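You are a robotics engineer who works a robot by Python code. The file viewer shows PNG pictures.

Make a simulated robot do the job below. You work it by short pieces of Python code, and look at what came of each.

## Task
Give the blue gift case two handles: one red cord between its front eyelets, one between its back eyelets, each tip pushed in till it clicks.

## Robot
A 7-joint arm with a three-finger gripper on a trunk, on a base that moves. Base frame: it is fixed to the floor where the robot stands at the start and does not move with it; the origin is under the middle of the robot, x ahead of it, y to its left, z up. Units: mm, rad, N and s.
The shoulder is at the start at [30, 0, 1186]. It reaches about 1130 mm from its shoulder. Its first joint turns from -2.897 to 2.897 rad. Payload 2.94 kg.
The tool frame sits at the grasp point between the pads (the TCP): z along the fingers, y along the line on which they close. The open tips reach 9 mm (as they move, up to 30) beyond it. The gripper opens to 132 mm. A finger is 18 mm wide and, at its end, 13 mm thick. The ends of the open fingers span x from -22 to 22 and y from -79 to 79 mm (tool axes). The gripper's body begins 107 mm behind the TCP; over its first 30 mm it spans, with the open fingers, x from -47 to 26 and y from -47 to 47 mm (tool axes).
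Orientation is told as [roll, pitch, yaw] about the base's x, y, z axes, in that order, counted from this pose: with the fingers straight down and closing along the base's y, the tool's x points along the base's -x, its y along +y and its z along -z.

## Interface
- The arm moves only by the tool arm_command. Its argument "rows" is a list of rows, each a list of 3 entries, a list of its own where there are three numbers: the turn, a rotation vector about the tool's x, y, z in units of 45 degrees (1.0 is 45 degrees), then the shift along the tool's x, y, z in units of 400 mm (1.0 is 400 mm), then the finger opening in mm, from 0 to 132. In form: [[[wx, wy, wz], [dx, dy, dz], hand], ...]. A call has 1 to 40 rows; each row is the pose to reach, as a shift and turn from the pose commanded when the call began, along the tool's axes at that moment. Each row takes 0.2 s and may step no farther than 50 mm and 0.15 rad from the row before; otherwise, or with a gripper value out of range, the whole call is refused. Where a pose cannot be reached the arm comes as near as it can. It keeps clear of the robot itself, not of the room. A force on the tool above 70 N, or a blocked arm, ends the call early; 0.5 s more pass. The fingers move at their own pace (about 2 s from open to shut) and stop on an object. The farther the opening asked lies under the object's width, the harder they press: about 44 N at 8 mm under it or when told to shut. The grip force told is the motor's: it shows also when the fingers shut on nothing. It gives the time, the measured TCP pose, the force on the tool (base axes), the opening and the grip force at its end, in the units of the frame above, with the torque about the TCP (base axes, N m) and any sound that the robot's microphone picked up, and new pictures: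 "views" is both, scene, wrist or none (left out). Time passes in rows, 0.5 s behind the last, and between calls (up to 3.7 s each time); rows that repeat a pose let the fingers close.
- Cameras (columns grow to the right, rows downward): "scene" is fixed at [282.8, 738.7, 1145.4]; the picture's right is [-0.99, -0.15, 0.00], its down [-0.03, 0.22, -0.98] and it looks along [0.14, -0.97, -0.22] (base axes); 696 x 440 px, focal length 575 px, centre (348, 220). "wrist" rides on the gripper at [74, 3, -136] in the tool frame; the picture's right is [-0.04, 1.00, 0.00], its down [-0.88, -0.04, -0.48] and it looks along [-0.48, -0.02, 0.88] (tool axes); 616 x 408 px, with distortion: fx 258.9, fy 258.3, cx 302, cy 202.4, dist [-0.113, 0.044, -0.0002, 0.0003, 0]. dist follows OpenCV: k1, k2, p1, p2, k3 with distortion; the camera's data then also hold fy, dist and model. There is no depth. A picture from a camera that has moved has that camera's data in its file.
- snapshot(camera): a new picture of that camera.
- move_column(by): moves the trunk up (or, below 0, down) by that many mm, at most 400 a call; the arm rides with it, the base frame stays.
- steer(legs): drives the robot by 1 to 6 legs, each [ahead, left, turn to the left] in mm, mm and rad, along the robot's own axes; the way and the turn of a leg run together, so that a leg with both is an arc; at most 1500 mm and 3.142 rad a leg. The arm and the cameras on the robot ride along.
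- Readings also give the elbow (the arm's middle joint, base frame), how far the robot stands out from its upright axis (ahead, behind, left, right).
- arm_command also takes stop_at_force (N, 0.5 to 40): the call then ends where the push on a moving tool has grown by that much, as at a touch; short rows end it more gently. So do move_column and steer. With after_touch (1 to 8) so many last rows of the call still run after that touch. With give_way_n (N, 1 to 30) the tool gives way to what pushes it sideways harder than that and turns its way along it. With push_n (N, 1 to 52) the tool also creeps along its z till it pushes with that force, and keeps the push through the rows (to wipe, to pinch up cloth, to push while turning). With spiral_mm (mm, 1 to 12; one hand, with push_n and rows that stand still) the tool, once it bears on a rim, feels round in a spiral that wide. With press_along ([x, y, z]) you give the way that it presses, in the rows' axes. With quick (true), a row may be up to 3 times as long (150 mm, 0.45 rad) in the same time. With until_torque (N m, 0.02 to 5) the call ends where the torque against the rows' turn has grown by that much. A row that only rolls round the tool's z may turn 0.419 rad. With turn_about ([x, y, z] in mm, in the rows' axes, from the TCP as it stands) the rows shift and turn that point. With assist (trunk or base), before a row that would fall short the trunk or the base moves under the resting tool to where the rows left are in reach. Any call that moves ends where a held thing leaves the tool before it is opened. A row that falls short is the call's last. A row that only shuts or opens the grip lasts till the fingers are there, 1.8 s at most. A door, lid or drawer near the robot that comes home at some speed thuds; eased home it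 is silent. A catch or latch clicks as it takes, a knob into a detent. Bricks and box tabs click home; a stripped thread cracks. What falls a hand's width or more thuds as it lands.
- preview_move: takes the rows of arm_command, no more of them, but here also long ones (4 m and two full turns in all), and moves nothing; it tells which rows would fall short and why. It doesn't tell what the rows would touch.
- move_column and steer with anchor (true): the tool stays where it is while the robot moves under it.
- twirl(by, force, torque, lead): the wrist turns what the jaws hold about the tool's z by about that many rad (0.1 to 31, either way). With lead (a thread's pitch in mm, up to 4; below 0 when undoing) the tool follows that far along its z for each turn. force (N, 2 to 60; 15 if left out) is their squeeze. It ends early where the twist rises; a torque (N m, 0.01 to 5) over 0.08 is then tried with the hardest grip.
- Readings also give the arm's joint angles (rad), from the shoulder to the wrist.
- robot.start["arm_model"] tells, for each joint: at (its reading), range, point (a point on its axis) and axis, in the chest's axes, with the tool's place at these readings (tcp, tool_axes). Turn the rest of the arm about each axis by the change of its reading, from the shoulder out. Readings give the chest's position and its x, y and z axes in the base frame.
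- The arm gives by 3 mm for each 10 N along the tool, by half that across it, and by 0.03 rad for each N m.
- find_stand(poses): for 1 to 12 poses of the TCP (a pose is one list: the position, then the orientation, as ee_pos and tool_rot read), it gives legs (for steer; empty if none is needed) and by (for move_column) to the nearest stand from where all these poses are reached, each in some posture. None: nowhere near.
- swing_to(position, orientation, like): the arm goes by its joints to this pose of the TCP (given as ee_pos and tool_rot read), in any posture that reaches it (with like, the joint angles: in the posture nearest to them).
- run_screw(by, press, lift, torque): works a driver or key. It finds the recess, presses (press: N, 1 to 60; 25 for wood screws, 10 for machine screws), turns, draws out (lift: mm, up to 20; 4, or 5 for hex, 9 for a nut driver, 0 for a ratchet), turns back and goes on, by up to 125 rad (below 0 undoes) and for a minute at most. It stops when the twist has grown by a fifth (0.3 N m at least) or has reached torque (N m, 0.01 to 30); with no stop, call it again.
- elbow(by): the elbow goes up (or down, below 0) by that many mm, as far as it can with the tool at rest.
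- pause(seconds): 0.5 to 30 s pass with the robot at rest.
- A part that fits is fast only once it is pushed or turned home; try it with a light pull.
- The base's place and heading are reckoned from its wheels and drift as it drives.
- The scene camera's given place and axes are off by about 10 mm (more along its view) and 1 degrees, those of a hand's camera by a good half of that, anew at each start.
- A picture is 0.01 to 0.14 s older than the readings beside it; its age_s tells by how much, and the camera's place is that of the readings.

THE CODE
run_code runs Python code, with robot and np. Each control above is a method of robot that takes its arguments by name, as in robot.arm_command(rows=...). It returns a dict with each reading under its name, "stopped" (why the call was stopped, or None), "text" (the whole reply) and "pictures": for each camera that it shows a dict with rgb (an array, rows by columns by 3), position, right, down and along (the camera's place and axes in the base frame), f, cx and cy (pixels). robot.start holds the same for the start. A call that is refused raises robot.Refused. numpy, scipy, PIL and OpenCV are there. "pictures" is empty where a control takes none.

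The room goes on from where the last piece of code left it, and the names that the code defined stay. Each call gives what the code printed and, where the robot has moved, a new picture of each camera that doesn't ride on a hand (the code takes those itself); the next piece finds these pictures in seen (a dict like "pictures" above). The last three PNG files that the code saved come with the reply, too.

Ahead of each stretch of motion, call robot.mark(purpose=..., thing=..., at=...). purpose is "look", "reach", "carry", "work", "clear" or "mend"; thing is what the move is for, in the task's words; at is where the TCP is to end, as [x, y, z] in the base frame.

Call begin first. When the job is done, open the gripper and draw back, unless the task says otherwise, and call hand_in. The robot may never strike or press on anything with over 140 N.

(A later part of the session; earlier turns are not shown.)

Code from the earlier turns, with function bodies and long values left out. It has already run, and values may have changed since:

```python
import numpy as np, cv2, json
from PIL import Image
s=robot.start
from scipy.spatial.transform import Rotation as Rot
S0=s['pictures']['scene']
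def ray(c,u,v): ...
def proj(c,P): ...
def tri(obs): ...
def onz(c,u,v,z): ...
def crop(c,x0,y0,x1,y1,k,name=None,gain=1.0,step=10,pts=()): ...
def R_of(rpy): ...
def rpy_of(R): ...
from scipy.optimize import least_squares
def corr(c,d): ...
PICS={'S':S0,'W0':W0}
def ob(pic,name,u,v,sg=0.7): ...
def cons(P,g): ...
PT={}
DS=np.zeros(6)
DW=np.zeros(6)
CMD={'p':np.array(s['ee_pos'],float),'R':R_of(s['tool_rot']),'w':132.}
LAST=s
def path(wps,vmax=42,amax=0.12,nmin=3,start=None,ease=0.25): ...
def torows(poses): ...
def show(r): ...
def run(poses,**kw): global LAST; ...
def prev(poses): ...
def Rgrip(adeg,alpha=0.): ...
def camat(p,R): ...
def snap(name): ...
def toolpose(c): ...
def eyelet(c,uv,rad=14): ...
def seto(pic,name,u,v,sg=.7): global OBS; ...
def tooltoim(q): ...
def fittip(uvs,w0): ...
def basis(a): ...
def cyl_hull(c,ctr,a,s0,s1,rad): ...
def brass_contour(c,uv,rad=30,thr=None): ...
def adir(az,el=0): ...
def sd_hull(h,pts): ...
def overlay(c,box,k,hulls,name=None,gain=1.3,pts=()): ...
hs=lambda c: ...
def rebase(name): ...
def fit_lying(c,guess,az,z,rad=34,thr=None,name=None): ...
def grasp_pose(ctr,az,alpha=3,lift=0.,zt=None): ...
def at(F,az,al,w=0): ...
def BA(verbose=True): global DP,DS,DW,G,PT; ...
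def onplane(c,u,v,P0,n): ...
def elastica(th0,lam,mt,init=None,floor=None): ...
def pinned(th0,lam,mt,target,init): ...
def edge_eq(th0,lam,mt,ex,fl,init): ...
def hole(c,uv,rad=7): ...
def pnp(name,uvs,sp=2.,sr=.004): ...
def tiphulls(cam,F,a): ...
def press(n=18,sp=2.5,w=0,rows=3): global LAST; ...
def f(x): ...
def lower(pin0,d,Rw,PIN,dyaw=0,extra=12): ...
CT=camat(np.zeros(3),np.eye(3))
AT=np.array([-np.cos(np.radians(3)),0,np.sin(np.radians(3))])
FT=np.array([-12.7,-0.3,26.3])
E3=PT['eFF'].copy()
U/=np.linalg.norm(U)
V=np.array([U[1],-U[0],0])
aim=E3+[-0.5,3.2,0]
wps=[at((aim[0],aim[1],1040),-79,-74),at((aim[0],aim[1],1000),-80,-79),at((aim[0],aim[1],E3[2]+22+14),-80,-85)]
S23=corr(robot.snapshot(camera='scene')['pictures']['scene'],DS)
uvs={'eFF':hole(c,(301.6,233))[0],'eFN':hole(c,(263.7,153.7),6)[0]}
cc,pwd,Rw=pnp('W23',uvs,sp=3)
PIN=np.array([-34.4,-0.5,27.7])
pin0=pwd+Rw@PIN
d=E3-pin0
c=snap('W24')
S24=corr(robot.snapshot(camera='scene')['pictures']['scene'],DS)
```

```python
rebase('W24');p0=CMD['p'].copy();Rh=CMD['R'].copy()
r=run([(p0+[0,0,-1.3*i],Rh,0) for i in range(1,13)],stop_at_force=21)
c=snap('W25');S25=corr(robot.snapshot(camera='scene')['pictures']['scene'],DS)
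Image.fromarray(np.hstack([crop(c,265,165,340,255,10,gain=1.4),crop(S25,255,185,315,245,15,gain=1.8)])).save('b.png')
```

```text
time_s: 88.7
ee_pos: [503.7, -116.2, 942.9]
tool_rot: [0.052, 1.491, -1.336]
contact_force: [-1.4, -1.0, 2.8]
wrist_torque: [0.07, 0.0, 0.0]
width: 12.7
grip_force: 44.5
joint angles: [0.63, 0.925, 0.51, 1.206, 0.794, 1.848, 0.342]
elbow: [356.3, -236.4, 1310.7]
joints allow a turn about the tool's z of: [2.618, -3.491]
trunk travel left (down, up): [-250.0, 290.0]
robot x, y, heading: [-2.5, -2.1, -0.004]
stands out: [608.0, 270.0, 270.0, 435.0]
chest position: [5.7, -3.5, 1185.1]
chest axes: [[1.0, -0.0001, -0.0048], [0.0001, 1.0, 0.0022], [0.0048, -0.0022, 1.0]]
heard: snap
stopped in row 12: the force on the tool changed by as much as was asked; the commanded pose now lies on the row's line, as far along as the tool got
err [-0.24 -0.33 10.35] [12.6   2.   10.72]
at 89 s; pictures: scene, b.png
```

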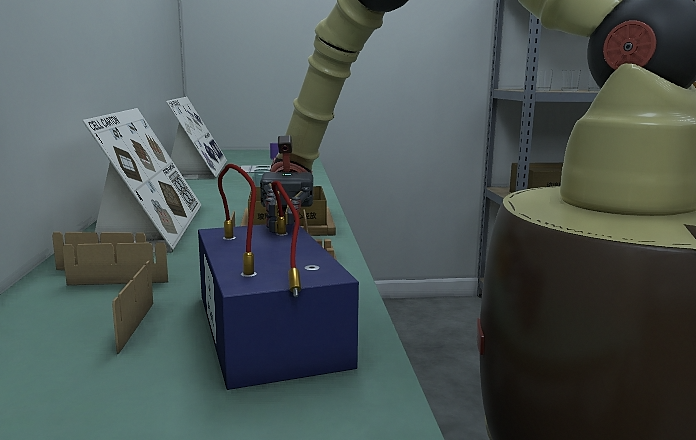

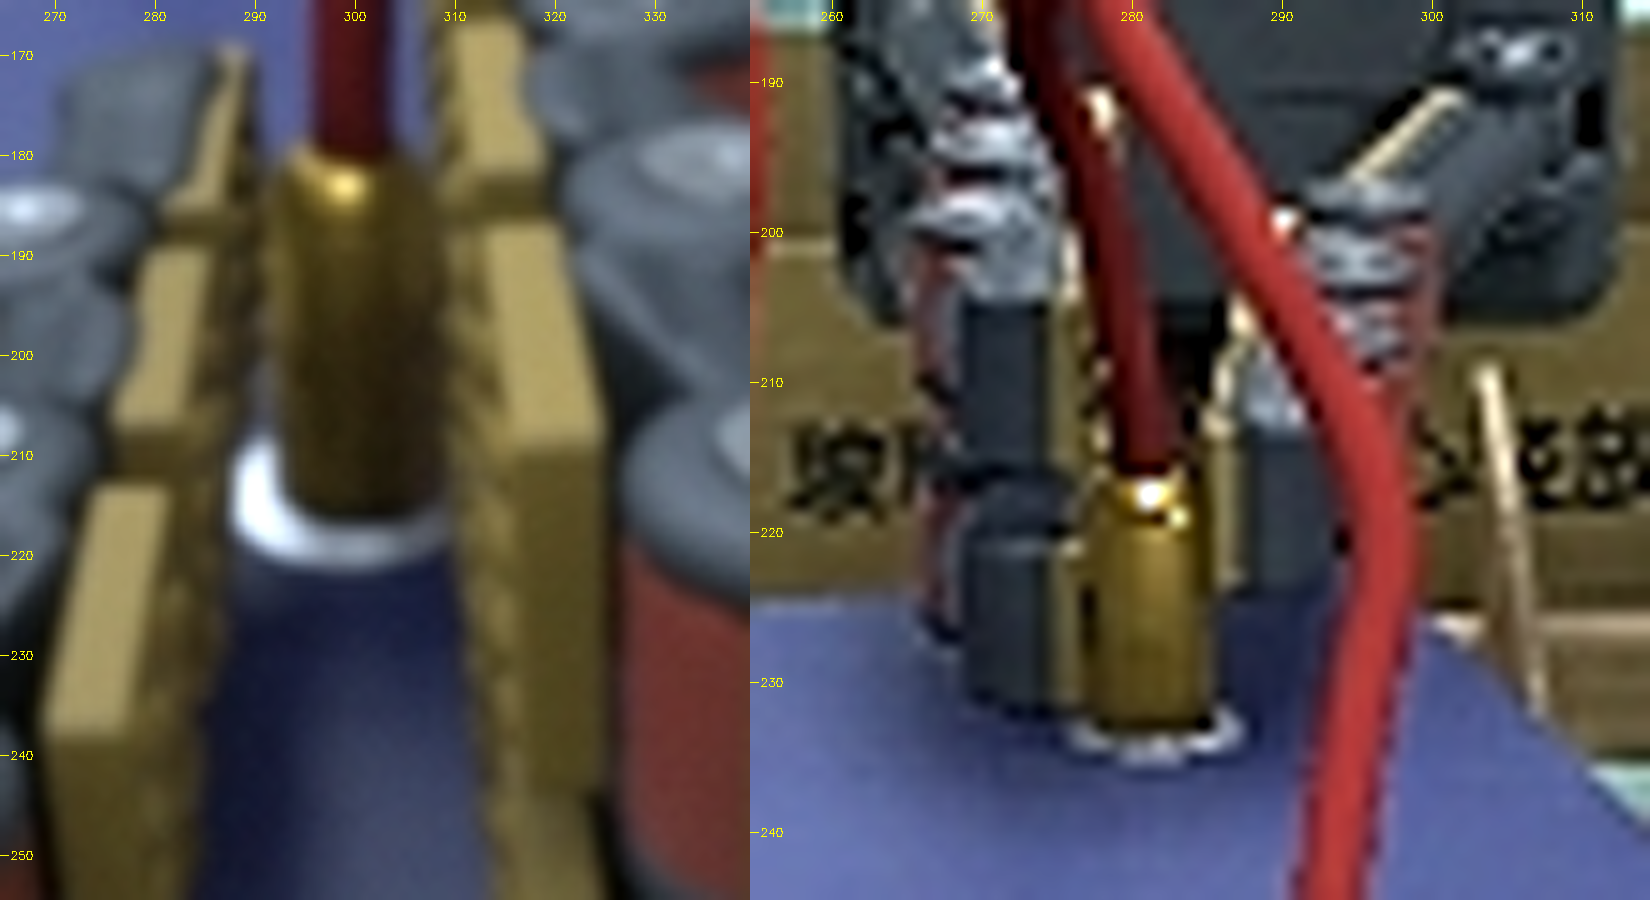

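```python
rebase('W25');p0=CMD['p'].copy();Rh=CMD['R'].copy()
r=run([(p0+[0,0,.6*i],Rh,0) for i in range(1,8)],stop_at_force=6.5)
c=snap('W26');print(toolpose(PICS['W26'])[0]-p0)
Image.fromarray(np.hstack([crop(corr(PICS['W25'],DW),280,175,420,235,5,gain=1.4),crop(c,280,175,420,235,5,gain=1.4)])).save('a.png')
```

```text
time_s: 90.4
ee_pos: [502.7, -116.7, 943.4]
tool_rot: [0.024, 1.476, -1.367]
contact_force: [0.2, 1.1, -2.8]
wrist_torque: [-0.07, 0.0, 0.0]
width: 12.7
grip_force: 44.0
joint angles: [0.632, 0.911, 0.515, 1.218, 0.791, 1.833, 0.34]
elbow: [357.3, -240.5, 1316.3]
joints allow a turn about the tool's z of: [2.618, -3.491]
trunk travel left (down, up): [-250.0, 290.0]
robot x, y, heading: [-2.5, -2.1, -0.004]
stands out: [606.0, 270.0, 270.0, 435.0]
chest position: [6.6, -2.4, 1186.0]
chest axes: [[1.0, 0.0, -0.0053], [0.0, 1.0, 0.002], [0.0053, -0.002, 1.0]]
stopped in row 6: the force on the tool changed by as much as was asked; the commanded pose now lies on the row's line, as far along as the tool got
err [-1.93 -1.   -3.42] [-19.24  -0.52   1.5 ]
[-2.1   0.24 -0.39]
at 90 s; pictures: scene, a.png
```

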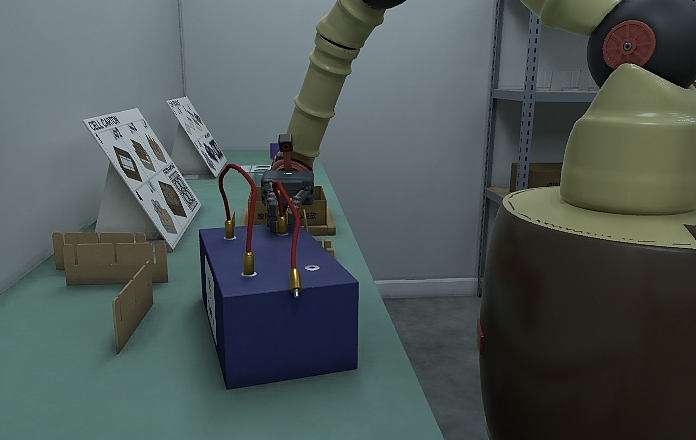

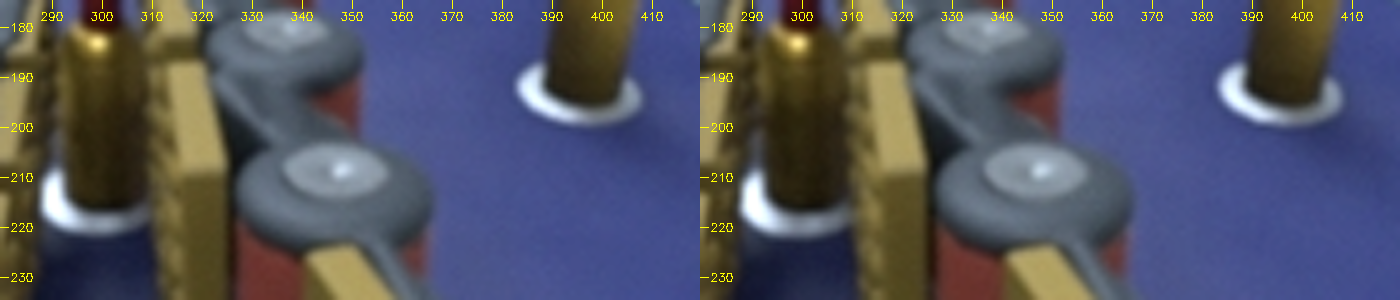

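```python
rebase('W26');p0=CMD['p'].copy();Rh=CMD['R'].copy()
robot.mark(purpose='clear',thing='front cord\'s right tip',at=(p0-Rh[:,2]*32+[0,0,16]).tolist())
r=run([(p0,Rh,30)])
c=snap('W27');S27=corr(robot.snapshot(camera='scene')['pictures']['scene'],DS)
Image.fromarray(np.hstack([crop(c,255,105,310,160,15,gain=1.6),crop(S27,268,252,323,307,15,gain=1.6)])).save('a.png')
g0=S0['rgb'].astype(np.float32).mean(2);g1=S27['rgb'].astype(np.float32).mean(2)
def shift(g0,g1,u,v,r=8):
    t=cv2.resize(g0[v-r:v+r,u-r:u+r],None,fx=5,fy=5,interpolation=cv2.INTER_CUBIC);im=cv2.resize(g1[v-r-4:v+r+4,u-r-4:u+r+4],None,fx=5,fy=5,interpolation=cv2.INTER_CUBIC)
    m=cv2.matchTemplate(im,t,cv2.TM_CCOEFF_NORMED);_,q,_,l=cv2.minMaxLoc(m);return (l[0]-20)/5,(l[1]-20)/5,round(q,2)
print({n:shift(g0,g1,*uv) for n,uv in dict(eFN=(311,267),cBF=(198,229),cBN=(223,297),bot2=(227,389),bot1=(357,368),d1=(114,300),d1b=(117,353),d2=(66,284)).items()})
print(hole(S27,(311.5,267),6),hole(S0,(311.5,267),6))
crop(c,0,0,616,408,2,'b.png',gain=1.3,step=50)
```

```text
time_s: 91.3
ee_pos: [502.8, -116.9, 943.8]
tool_rot: [0.017, 1.476, -1.376]
contact_force: [0.2, 0.3, 0.2]
mean force: [-0.19, 0.17, -0.84]
wrist_torque: [0.01, 0.0, -0.03]
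width: 30.0
grip_force: 0.1
joint angles: [0.632, 0.911, 0.513, 1.218, 0.791, 1.834, 0.342]
elbow: [357.3, -240.5, 1316.3]
joints allow a turn about the tool's z of: [2.618, -3.491]
trunk travel left (down, up): [-250.0, 290.0]
robot x, y, heading: [-2.5, -2.1, -0.004]
stands out: [606.0, 270.0, 270.0, 435.0]
chest position: [6.5, -2.5, 1185.9]
chest axes: [[1.0, 0.0, -0.0051], [0.0, 1.0, 0.0021], [0.0051, -0.0021, 1.0]]
err [ 0.28 -1.44  1.58] [-1.49  0.85  2.93]
{'eFN': (0.0, 0.2, 0.96), 'cBF': (0.8, 0.0, 0.96), 'cBN': (0.0, 0.0, 0.98), 'bot2': (-0.2, 0.0, 0.99), 'bot1': (-0.2, 0.2, 0.99), 'd1': (0.0, 0.0, 0.98), 'd1b': (0.0, 0.0, 1.0), 'd2': (0.0, 0.0, 1.0)}
(array([311.61, 267.03]), np.float64(5.5), np.float64(1.4)) (array([311.53, 266.96]), np.float64(5.7), np.float64(1.4))
at 91 s; pictures: scene, a.png, b.png
```

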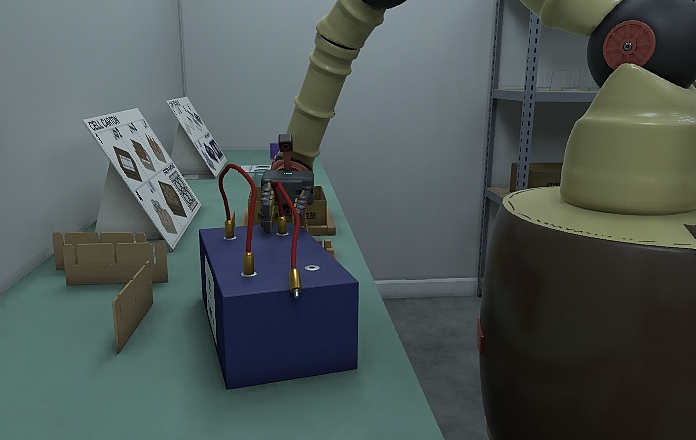

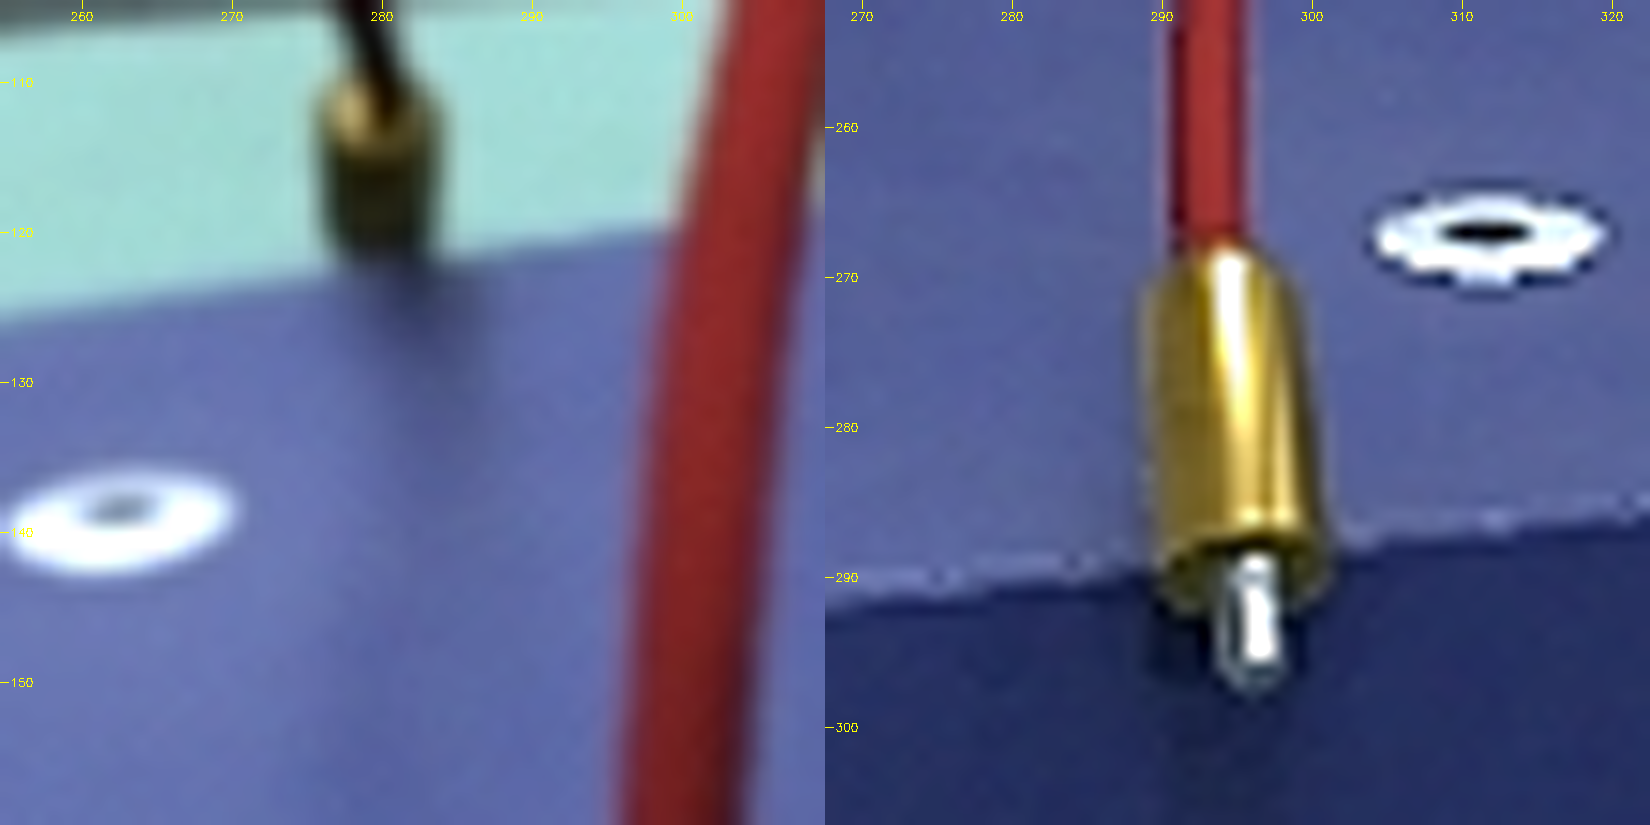

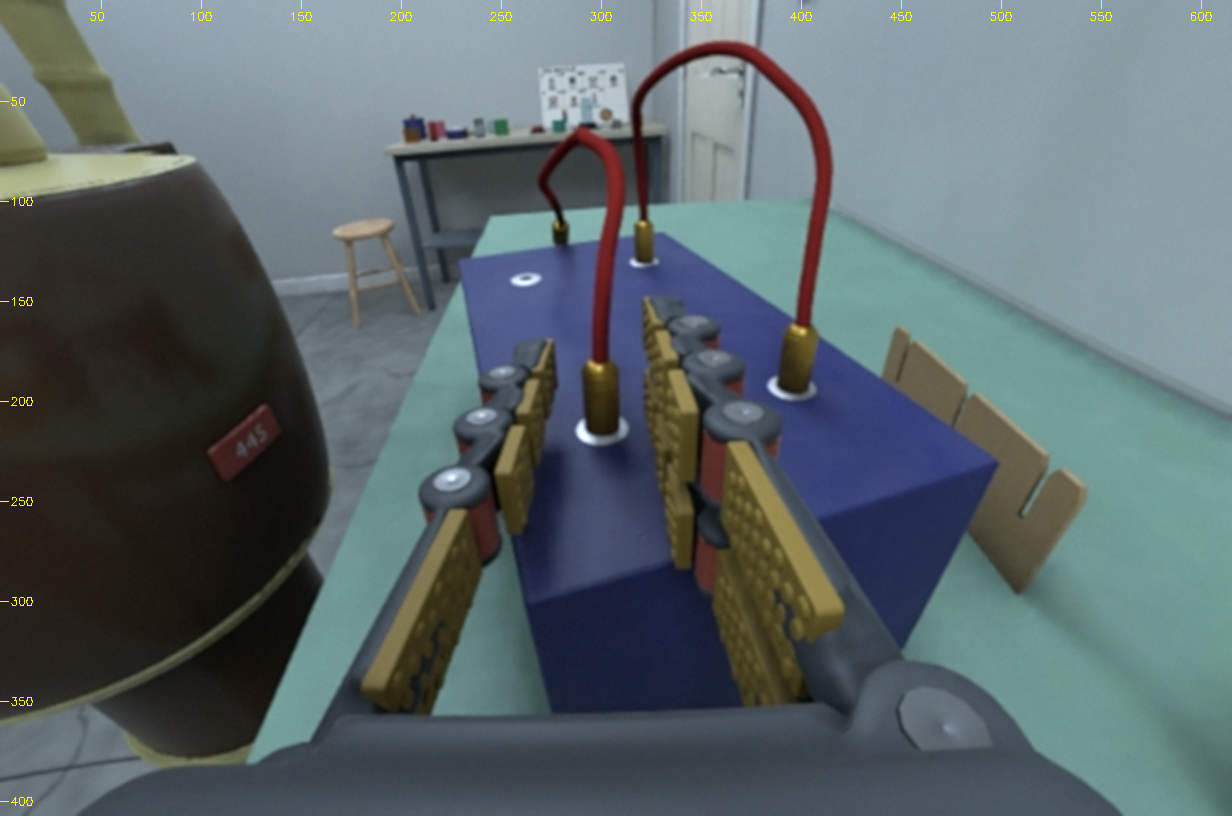

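```python
PT0={k:v.copy() for k,v in PT.items()}
for n,k in dict(cBF=1.3,cFF=1.3,eBF=1.0,eFF=1.0,eFN=.15,eBN=.15).items(): PT[n]=PT0[n]-k*V
uvs={'eFN':hole(c,(262.3,138.4),6)[0],'eFF':np.array([300.8,213.3,.8]),'eBF':np.array([395.5,192.7,.8]),'cBF':np.array([498.5,231.5,1.]),'cFN':np.array([229.3,129.7,1.]),'cBN':np.array([331.5,116,1.]),'cFF':np.array([263,302,1.2])}
c27,pwd,Rw=pnp('W27',uvs,sp=3)
ks=brass_contour(S27,(294.5,280),rad=22,thr=.2)
e0,e1=PT['cFN'],PT['cBN'];ed=(e1-e0)/np.linalg.norm(e1-e0)
def f(x):
    F=x[:3];a=adir(x[3],x[4]);n=np.cross(a,ed);n/=np.linalg.norm(n);n*=np.sign(n[2])
    return np.concatenate([sd_hull(cyl_hull(S27,F,a,-12,12,5.9),ks)/.5/3,[((F-e0)@n-6)/.6],(proj(c27,F-12*a)-[279.7,112.3])/.6,[(proj(c27,F+10*a)[0]-279.9)/.6],(proj(S27,F+19.5*a)-[296,295])/.6,(proj(S27,F+12*a)-[295.3,289.7])/.5])
so=least_squares(f,[425,130,925,112,-42],diff_step=1e-4);x=so.x;print(x,np.sqrt(np.diag(np.linalg.inv(so.jac.T@so.jac))),so.fun[-8:],np.std(so.fun[:-8])*1.5)
F4=x[:3];a4=adir(x[3],x[4]);print('along edge normal',(F4-e0)@U)
Image.fromarray(np.hstack([overlay(S27,(272,255,317,305),14,tiphulls(S27,F4,a4)),overlay(c27,(257,95,302,145),14,tiphulls(c27,F4,a4),gain=1.6)])).save('a.png')
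print('back arch',[tri([(S27,u,v),(c27,uu,vv)]) for u,v,uu,vv in [(231,165,362,23.5)]],'front',tri([(S27,276,182,),(c27,292,66)]))
```

```text
pnp d [-0.54  3.29 -1.67] [-1.55 -0.03 -4.05] res [ 0.56  0.23 -0.22  0.57  0.15  0.18  0.05 -1.25 -0.69 -0.13 -0.87 -0.48 -0.28  0.49] tool at [ 502.46 -119.06  940.61] read [ 502.51 -115.65  942.59]
[426.59 129.04 921.34 107.29 -40.58] [0.24 0.64 0.31 1.58 2.43] [-0.01  0.54  0.11  0.6  -0.2   0.3   0.26 -0.85] 0.3203930614097108
along edge normal -1.3899341683659767
back arch [(array([ 535.86,   16.15, 1032.7 ]), [array([0.1, 0.4]), array([ 0.3, -0.7])])] front (array([ 485.14,  -26.43, 1004.69]), [array([1.6, 0.3]), array([ 2.8, -0.7])])
at 91 s; pictures: a.png
```

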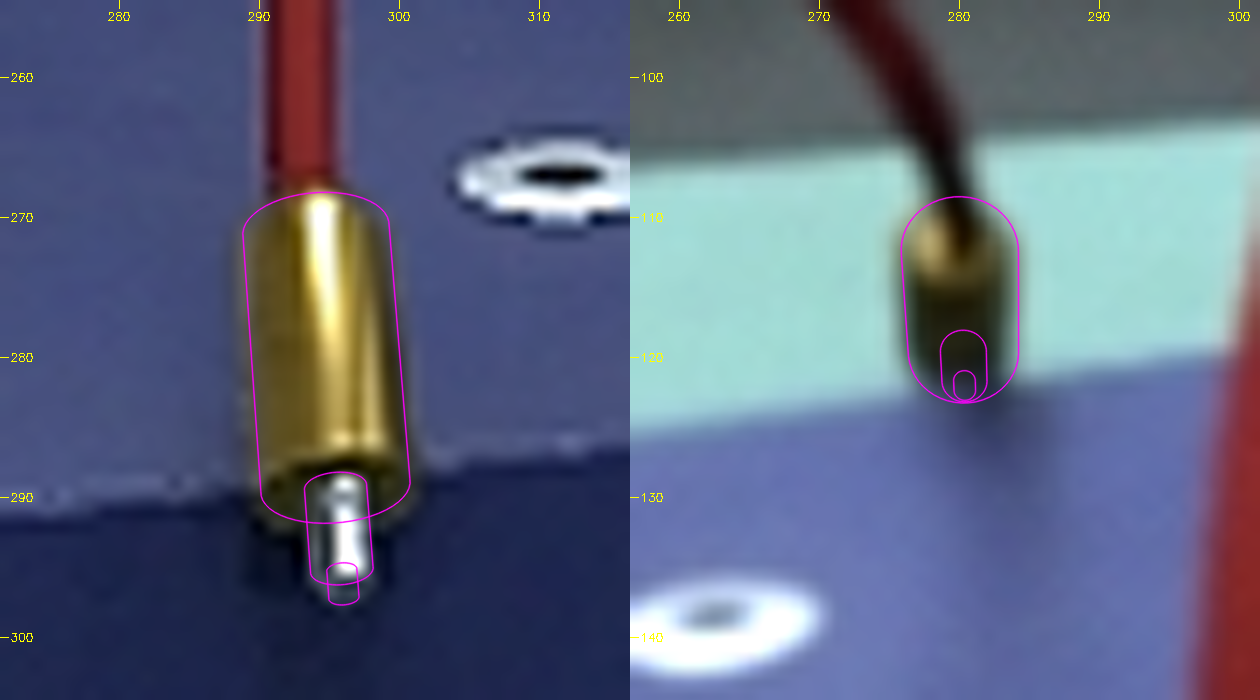

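```python
rebase('W27');p0=CMD['p'].copy();Rh=CMD['R'].copy()
FT=np.array([-11.7,0,25.])
pg,Rg,_=at(F4,107.3,-40.6+4)
wps=[(p0-Rh[:,2]*32+[0,0,16],Rgrip(-79,-81),30),((485,-150,1050),Rgrip(-60,-54),32),((440,-35,1100),Rgrip(2,-16),34),((412,105,1070),Rgrip(72,-18),36),(pg-Rg[:,2]*62,Rgrip(101,-32),36),(pg-Rg[:,2]*20,Rg,34)]
P_=path(wps,amax=.135,vmax=36,ease=.18);print(len(P_));prev(P_)
for p,R,w in P_: print(np.round(p+R[:,2]*30),end='')
```

```text
39
would fall short: row 35, 36, 37, 38, 39 (row 35: joint 5 at its end (1 is at the shoulder); short by 4.0 mm and 1.658 rad; another posture of the arm reaches the last pose; with assist the robot looks for a place from which the rows are in reach)
[498. -90. 942.][499. -98. 945.][ 501. -110.  950.][ 502. -118.  958.][ 501. -119.  968.][ 497. -121.  983.][ 490. -123. 1001.][ 482. -125. 1018.][ 475. -128. 1030.][ 469. -130. 1036.][ 464. -128. 1042.][ 459. -124. 1048.][ 454. -116. 1053.][ 450. -106. 1058.][ 446.  -95. 1062.][ 443.  -82. 1065.][ 439.  -69. 1068.][ 436.  -55. 1070.][ 433.  -42. 1071.][ 431.  -31. 1071.][ 428.  -18. 1070.][ 425.   -6. 1069.][ 422.    7. 1067.][ 418.   21. 1064.][ 415.   35. 1061.][ 413.   48. 1058.][ 411.   62. 1054.][ 409.   75. 1049.][ 409.   88. 1045.][ 409.  101. 1039.][ 411.  117. 1029.][ 412.  134. 1014.][414. 147. 998.][416. 153. 983.][417. 154. 971.][420. 146. 959.][424. 138. 950.][426. 132. 944.][427. 129. 940.]
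at 91 s; pictures: scene
```

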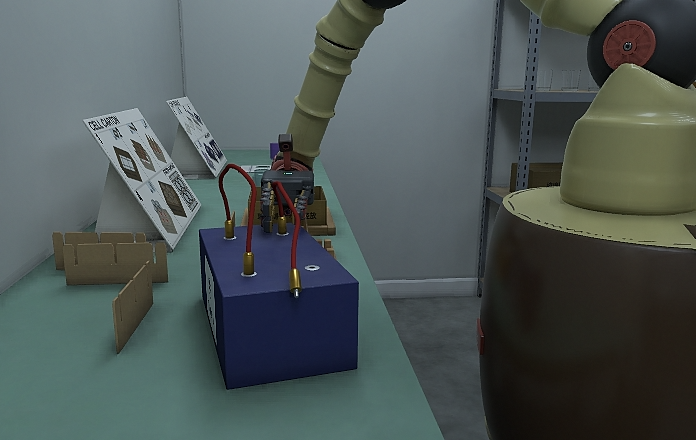

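```python
AM=s['arm_model'];Q0=np.array(AM['at']);AX=np.array(AM['axis']);AX/=np.linalg.norm(AX,axis=1)[:,None];AP=np.array(AM['point']);RG=np.array(AM['range'])
TA=np.array(AM['tool_axes']).T;CH=np.array([5,0,1185.])
def fk(q):
    R=np.eye(3);t=np.zeros(3);J=[]
    for i in range(7):
        J.append((R@AX[i],R@AP[i]+t));Ri=Rot.from_rotvec(AX[i]*(q[i]-Q0[i])).as_matrix();t=t+R@(AP[i]-Ri@AP[i]);R=R@Ri
    p=R@np.array(AM['tcp'])+t
    return p+CH,R@TA,np.array([np.concatenate([np.cross(a,p-o),a*300]) for a,o in J]).T
def track(q,poses):
    out=[];q=np.array(q,float)
    for p,R,w in poses:
        for it in range(30):
            pp,RR,J=fk(q);e=np.concatenate([p-pp,Rot.from_matrix(R@RR.T).as_rotvec()*300])
            q=np.clip(q+J.T@np.linalg.solve(J@J.T+25*np.eye(6),e)*.7,RG[:,0],RG[:,1])
        out.append(q.copy())
    return np.array(out)
print(fk(LAST['joint angles'])[0])
print(track(LAST['joint angles'],P_)[::2])
for n in (30,33,34,35): prev(P_[:n])
prev(wps)
```

```text
[ 500.64 -113.05  947.71]
[[ 0.64  0.93  0.5   1.2   0.79  1.84  0.36]
 [ 0.66  0.93  0.48  1.18  0.76  1.86  0.38]
 [ 0.65  0.86  0.47  1.2   0.71  1.83  0.39]
 [ 0.62  0.73  0.46  1.25  0.6   1.78  0.4 ]
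 [ 0.56  0.57  0.46  1.32  0.43  1.7   0.37]
 [ 0.48  0.44  0.46  1.38  0.28  1.59  0.31]
 [ 0.39  0.31  0.48  1.47  0.17  1.47  0.24]
 [ 0.29  0.18  0.5   1.57  0.09  1.36  0.16]
 [ 0.19  0.07  0.52  1.66  0.03  1.27  0.06]
 [ 0.1  -0.02  0.54  1.73 -0.02  1.19 -0.05]
 [ 0.01 -0.08  0.55  1.78 -0.05  1.13 -0.19]
 [-0.07 -0.12  0.57  1.83 -0.08  1.08 -0.33]
 [-0.16 -0.14  0.58  1.85 -0.12  1.05 -0.46]
 [-0.27 -0.13  0.58  1.86 -0.17  1.03 -0.57]
 [-0.38 -0.11  0.59  1.86 -0.24  1.02 -0.65]
 [-0.51 -0.06  0.61  1.83 -0.34  1.02 -0.69]
 [-0.65  0.03  0.65  1.8  -0.47  1.01 -0.67]
 [-0.72  0.08  0.69  1.78 -0.59  0.99 -0.63]
 [-0.72  0.1   0.73  1.79 -0.69  0.95 -0.59]
 [-0.71  0.11  0.75  1.79 -0.74  0.93 -0.57]]
every row is in reach
every row is in reach
every row is in reach
would fall short: row 35 (row 35: joint 5 at its end (1 is at the shoulder); short by 4.0 mm and 1.658 rad; another posture of the arm reaches the last pose; with assist the robot looks for a place from which the rows are in reach)
would fall short: row 5, 6 (row 5: joint 5 at its end (1 is at the shoulder); short by 27.0 mm and 1.658 rad; another posture of the arm reaches the last pose; with assist the robot looks for a place from which the rows are in reach)
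at 91 s; pictures: scene
```

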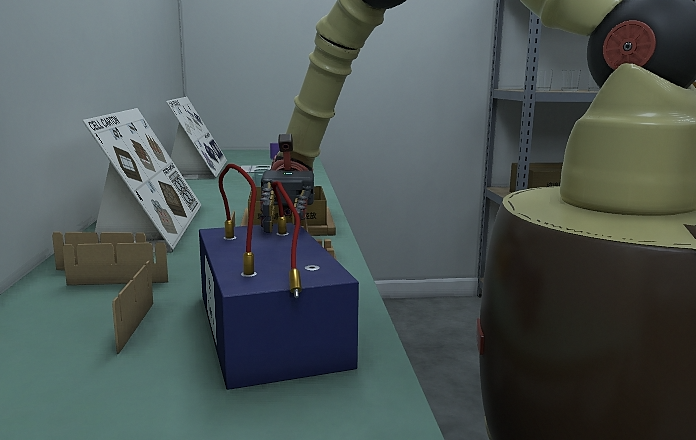

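```python
def torows(poses):
    p0,R0=CMD['p'],CMD['R'];rows=[];last=np.zeros(3)
    for p,R,w in poses:
        v=Rot.from_matrix(R0.T@R).as_rotvec();n=np.linalg.norm(v)
        if n>2:
            v2=v-2*np.pi*v/n
            if np.linalg.norm(v2-last)<np.linalg.norm(v-last): v=v2
        last=v;rows.append([(v/(np.pi/4)).tolist(),(R0.T@(np.array(p)-p0)/400).tolist(),float(w)])
    return rows
rw=np.array([q[0] for q in torows(P_)])*np.pi/4
print(np.linalg.norm(rw,axis=1),np.linalg.norm(np.diff(rw,axis=0),axis=1))
prev(P_)
```

```text
[0.01 0.02 0.04 0.07 0.12 0.2  0.31 0.45 0.59 0.73 0.86 0.99 1.1  1.22 1.33 1.44 1.54 1.64 1.74 1.83 1.93 2.02 2.11 2.21 2.3  2.39 2.48 2.58 2.67 2.77 2.86
 2.96 3.04 3.11 3.16 3.2  3.23 3.25 3.26] [0.01 0.02 0.03 0.05 0.08 0.11 0.14 0.14 0.14 0.14 0.13 0.13 0.13 0.12 0.12 0.12 0.12 0.13 0.13 0.13 0.13 0.13 0.14 0.14 0.14 0.14 0.14 0.15 0.15 0.15 0.15
 0.14 0.12 0.09 0.07 0.05 0.03 0.02]
every row is in reach
at 91 s; pictures: scene
```

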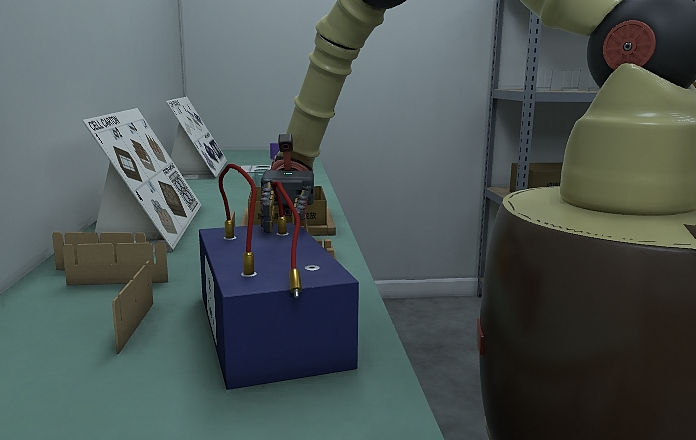

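```python
wps=[(p0-Rh[:,2]*32+[0,0,16],Rgrip(-79,-81),30),((485,-150,1050),Rgrip(-60,-54),32),((440,-35,1100),Rgrip(2,-16),34),((414,100,1068),Rgrip(66,-18),36),(pg-Rg[:,2]*55,Rgrip(95,-32),36)]
P_=path(wps,amax=.135,vmax=36,ease=.18);rw=np.array([q[0] for q in torows(P_)])*np.pi/4
print(len(P_),np.linalg.norm(rw,axis=1).max(),np.linalg.norm(np.diff(rw,axis=0),axis=1).max())
pv=prev(P_)
assert 'every row' in pv['text'] and np.linalg.norm(rw,axis=1).max()<3.12
robot.mark(purpose='reach',thing='left tip of the front red cord',at=pg.tolist())
r=run(P_)
c=snap('W28');S28=corr(robot.snapshot(camera='scene')['pictures']['scene'],DS)
crop(c,0,0,616,408,2,'a.png',gain=1.3,step=50,pts=[proj(c,PT[n]) for n in ('eFN','eBN','cFN','cBN')])
overlay(c,(255,115,345,205),10,tiphulls(c,F4,a4),'b.png',gain=1.4)
```

```text
36 3.062152356040268 0.14511650204514226
every row is in reach
time_s: 99.7
ee_pos: [414.1, 165.2, 992.2]
tool_rot: [0.001, 0.555, 1.664]
contact_force: [0.0, 0.0, 0.6]
wrist_torque: [-0.02, -0.01, -0.03]
width: 35.1
grip_force: 0.0
joint angles: [-0.689, 0.101, 0.668, 1.772, -0.545, 1.005, -0.581]
elbow: [189.8, 132.5, 1540.7]
joints allow a turn about the tool's z of: [3.665, -2.443]
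trunk travel left (down, up): [-250.0, 290.0]
robot x, y, heading: [-2.5, -2.1, -0.004]
stands out: [460.0, 270.0, 371.0, 270.0]
chest position: [3.9, 3.6, 1186.2]
chest axes: [[1.0, 0.0, -0.0032], [0.0, 1.0, -0.0028], [0.0032, 0.0028, 1.0]]
err [-1.1  -0.42 -0.34] [3.41 1.16 5.41]
at 100 s; pictures: scene, a.png, b.png
```

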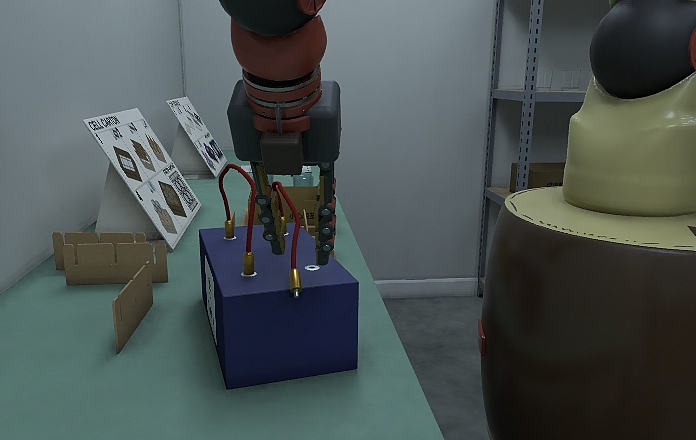

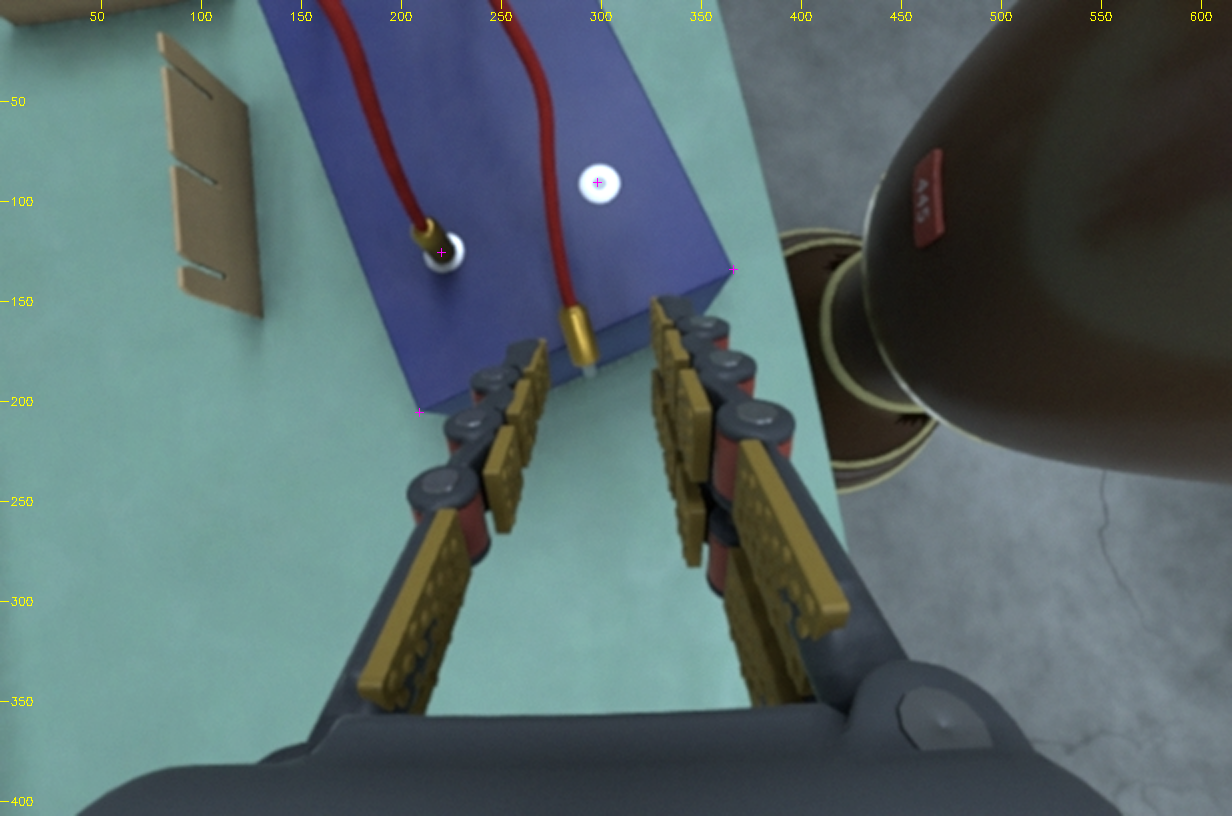

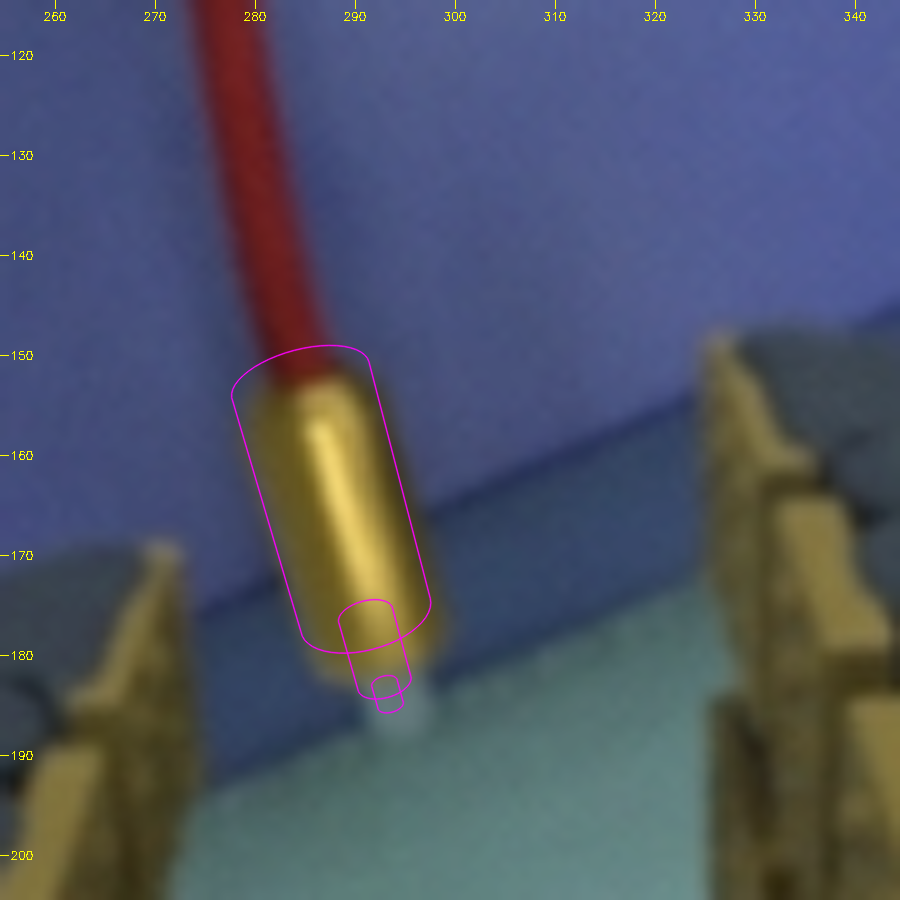

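```python
e=eyelet(c,(299.5,91),14);print(e)
uvs={'eFN':e[0,:2]*.5+e[1,:2]*.5,'eBN':np.array([221.7,125.7,.7]),'cFN':np.array([366.3,134,1.]),'cBN':np.array([209.3,205.5,1.])}
cc,pwd,Rw=pnp('W28',uvs)
kk=brass_contour(cc,(289,167));ks=brass_contour(S28,(294.5,281),rad=22,thr=.2)
def f(x):
    F=x[:3];a=adir(x[3],x[4]);n=np.cross(a,ed);n/=np.linalg.norm(n);n*=np.sign(n[2])
    return np.concatenate([sd_hull(cyl_hull(cc,F,a,-12,12,5.9),kk)/.5/3,sd_hull(cyl_hull(S28,F,a,-12,12,5.9),ks)/.5/3,[((F-e0)@n-6)/.8],(proj(cc,F+19*a)-[294.3,185.3])/.7,(proj(S28,F+19.5*a)-[296,295])/.8])
so=least_squares(f,[*F4,107,-41],diff_step=1e-4);x=so.x;print(x,np.sqrt(np.diag(np.linalg.inv(so.jac.T@so.jac))),so.fun[-5:],np.std(so.fun[:-5])*1.5)
F4=x[:3].copy();a4=adir(x[3],x[4]);az4,el4=x[3],x[4]
Image.fromarray(np.hstack([overlay(S28,(272,255,317,305),14,tiphulls(S28,F4,a4)),overlay(cc,(267,143,312,193),14,tiphulls(cc,F4,a4),gain=1.4)])).save('a.png')
```

```text
[[299.44  91.33  18.62  19.49]]
Traceback (most recent call last):
  File "code56", line 3, in <module>
    uvs={'eFN':e[0,:2]*.5+e[1,:2]*.5,'eBN':np.array([221.7,125.7,.7]),'cFN':np.array([366.3,134,1.]),'cBN':np.array([209.3,205.5,1.])}
                          ~^^^^^^
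IndexError: index 1 is out of bounds for axis 0 with size 1
at 100 s; pictures: none, as the robot has not moved
```

```python
uvs={'eFN':np.array([299.3,91.0,.5]),'eBN':np.array([221.7,125.7,.7]),'cFN':np.array([366.3,134,1.]),'cBN':np.array([209.3,205.5,1.])}
cc,pwd,Rw=pnp('W28',uvs)
kk=brass_contour(cc,(289,167));ks=brass_contour(S28,(294.5,281),rad=22,thr=.2)
def f(x):
    F=x[:3];a=adir(x[3],x[4]);n=np.cross(a,ed);n/=np.linalg.norm(n);n*=np.sign(n[2])
    return np.concatenate([sd_hull(cyl_hull(cc,F,a,-12,12,5.9),kk)/.5/3,sd_hull(cyl_hull(S28,F,a,-12,12,5.9),ks)/.5/3,[((F-e0)@n-6)/.8],(proj(cc,F+19*a)-[294.3,185.3])/.7,(proj(S28,F+19.5*a)-[296,295])/.8])
so=least_squares(f,[*F4,107,-41],diff_step=1e-4);x=so.x;print(x,np.sqrt(np.diag(np.linalg.inv(so.jac.T@so.jac))),so.fun[-5:],np.std(so.fun[:-5])*1.5)
F4=x[:3].copy();a4=adir(x[3],x[4]);az4,el4=x[3],x[4]
Image.fromarray(np.hstack([overlay(S28,(272,255,317,305),14,tiphulls(S28,F4,a4)),overlay(cc,(267,143,312,193),14,tiphulls(cc,F4,a4),gain=1.4)])).save('a.png')
```

```text
pnp d [-0.5   0.14 -0.61] [ 0.45 -0.46 -1.04] res [-0.24 -0.15 -0.54 -0.02  0.42  0.31  0.7   0.  ] tool at [413.01 164.68 991.66] read [412.46 164.54 991.05]
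[426.03 131.24 921.83 108.12 -40.57] [0.16 0.3  0.37 1.21 3.01] [ 2.28 -0.21 -1.01  0.15  0.62] 0.37284102363359956
at 100 s; pictures: a.png
```

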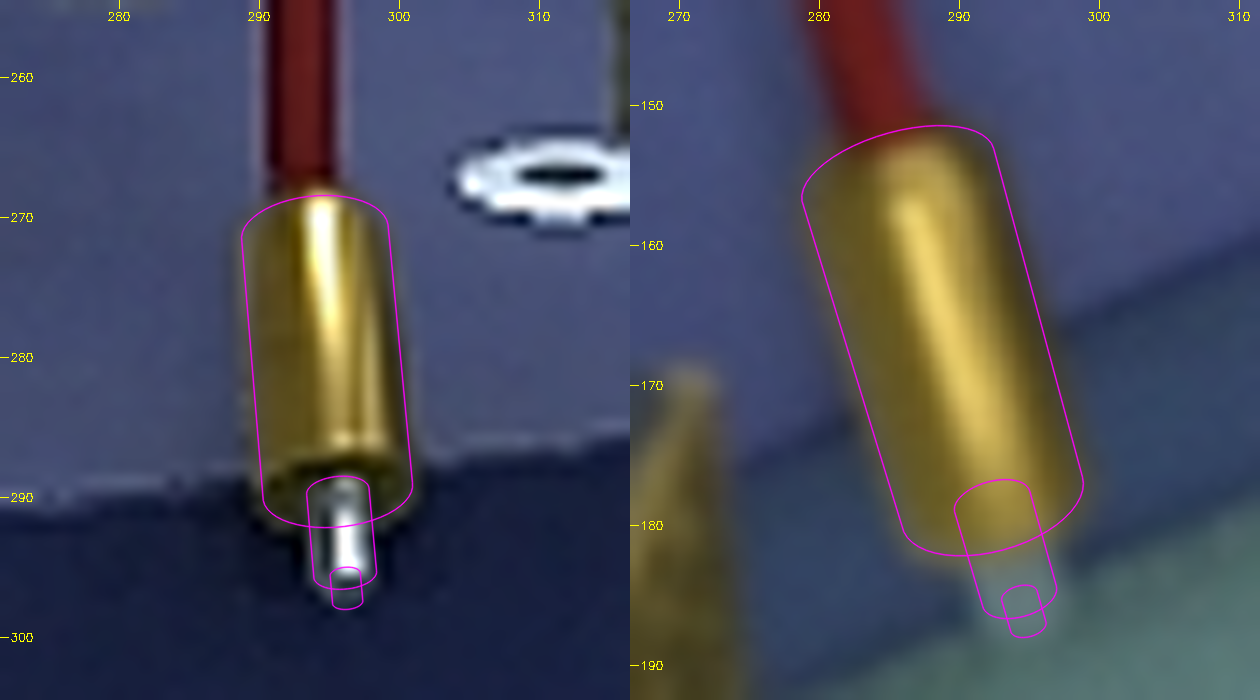

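```python
CMD['p'],CMD['R']=pwd.copy(),Rw.copy()
FT=np.array([-11.7,0,24.7]);F4[2]-=.3
pg,Rg,_=at(F4,az4,el4+4)
r=run(path([(pg-Rg[:,2]*22,Rgrip(az4-2,el4+5),32),(pg,Rg,26)],vmax=14,amax=.08))
c=snap('W29')
e=eyelet(c,proj(c,PT['eFN']),16);print(e)
crop(c,0,0,616,408,2,'a.png',gain=1.3,step=50,pts=[proj(c,PT[n]) for n in ('eFN','eBN','cFN','cBN')])
CT['rgb']=c['rgb'];AT=np.array([-np.cos(np.radians(4)),0,np.sin(np.radians(4))])
overlay(CT,(260,150,345,240),10,tiphulls(CT,FT,AT),'b.png',gain=1.4)
```

```text
time_s: 101.3
ee_pos: [423.7, 136.8, 950.5]
tool_rot: [-0.003, 0.637, 1.882]
contact_force: [0.4, -0.3, 0.0]
wrist_torque: [-0.01, 0.06, 0.0]
width: 26.0
grip_force: 0.1
joint angles: [-0.696, 0.117, 0.757, 1.81, -0.787, 0.894, -0.543]
elbow: [202.2, 143.2, 1520.8]
joints allow a turn about the tool's z of: [3.665, -2.443]
trunk travel left (down, up): [-250.0, 290.0]
robot x, y, heading: [-2.5, -2.1, -0.004]
stands out: [457.0, 270.0, 347.0, 270.0]
chest position: [4.0, 3.7, 1186.2]
chest axes: [[1.0, 0.0, -0.0034], [0.0, 1.0, -0.0029], [0.0034, 0.0029, 1.0]]
err [-0.68  0.5   2.16] [ 1.95 -1.9  -3.32]
[[331.68 109.9   21.93  23.5 ]]
at 101 s; pictures: scene, a.png, b.png
```

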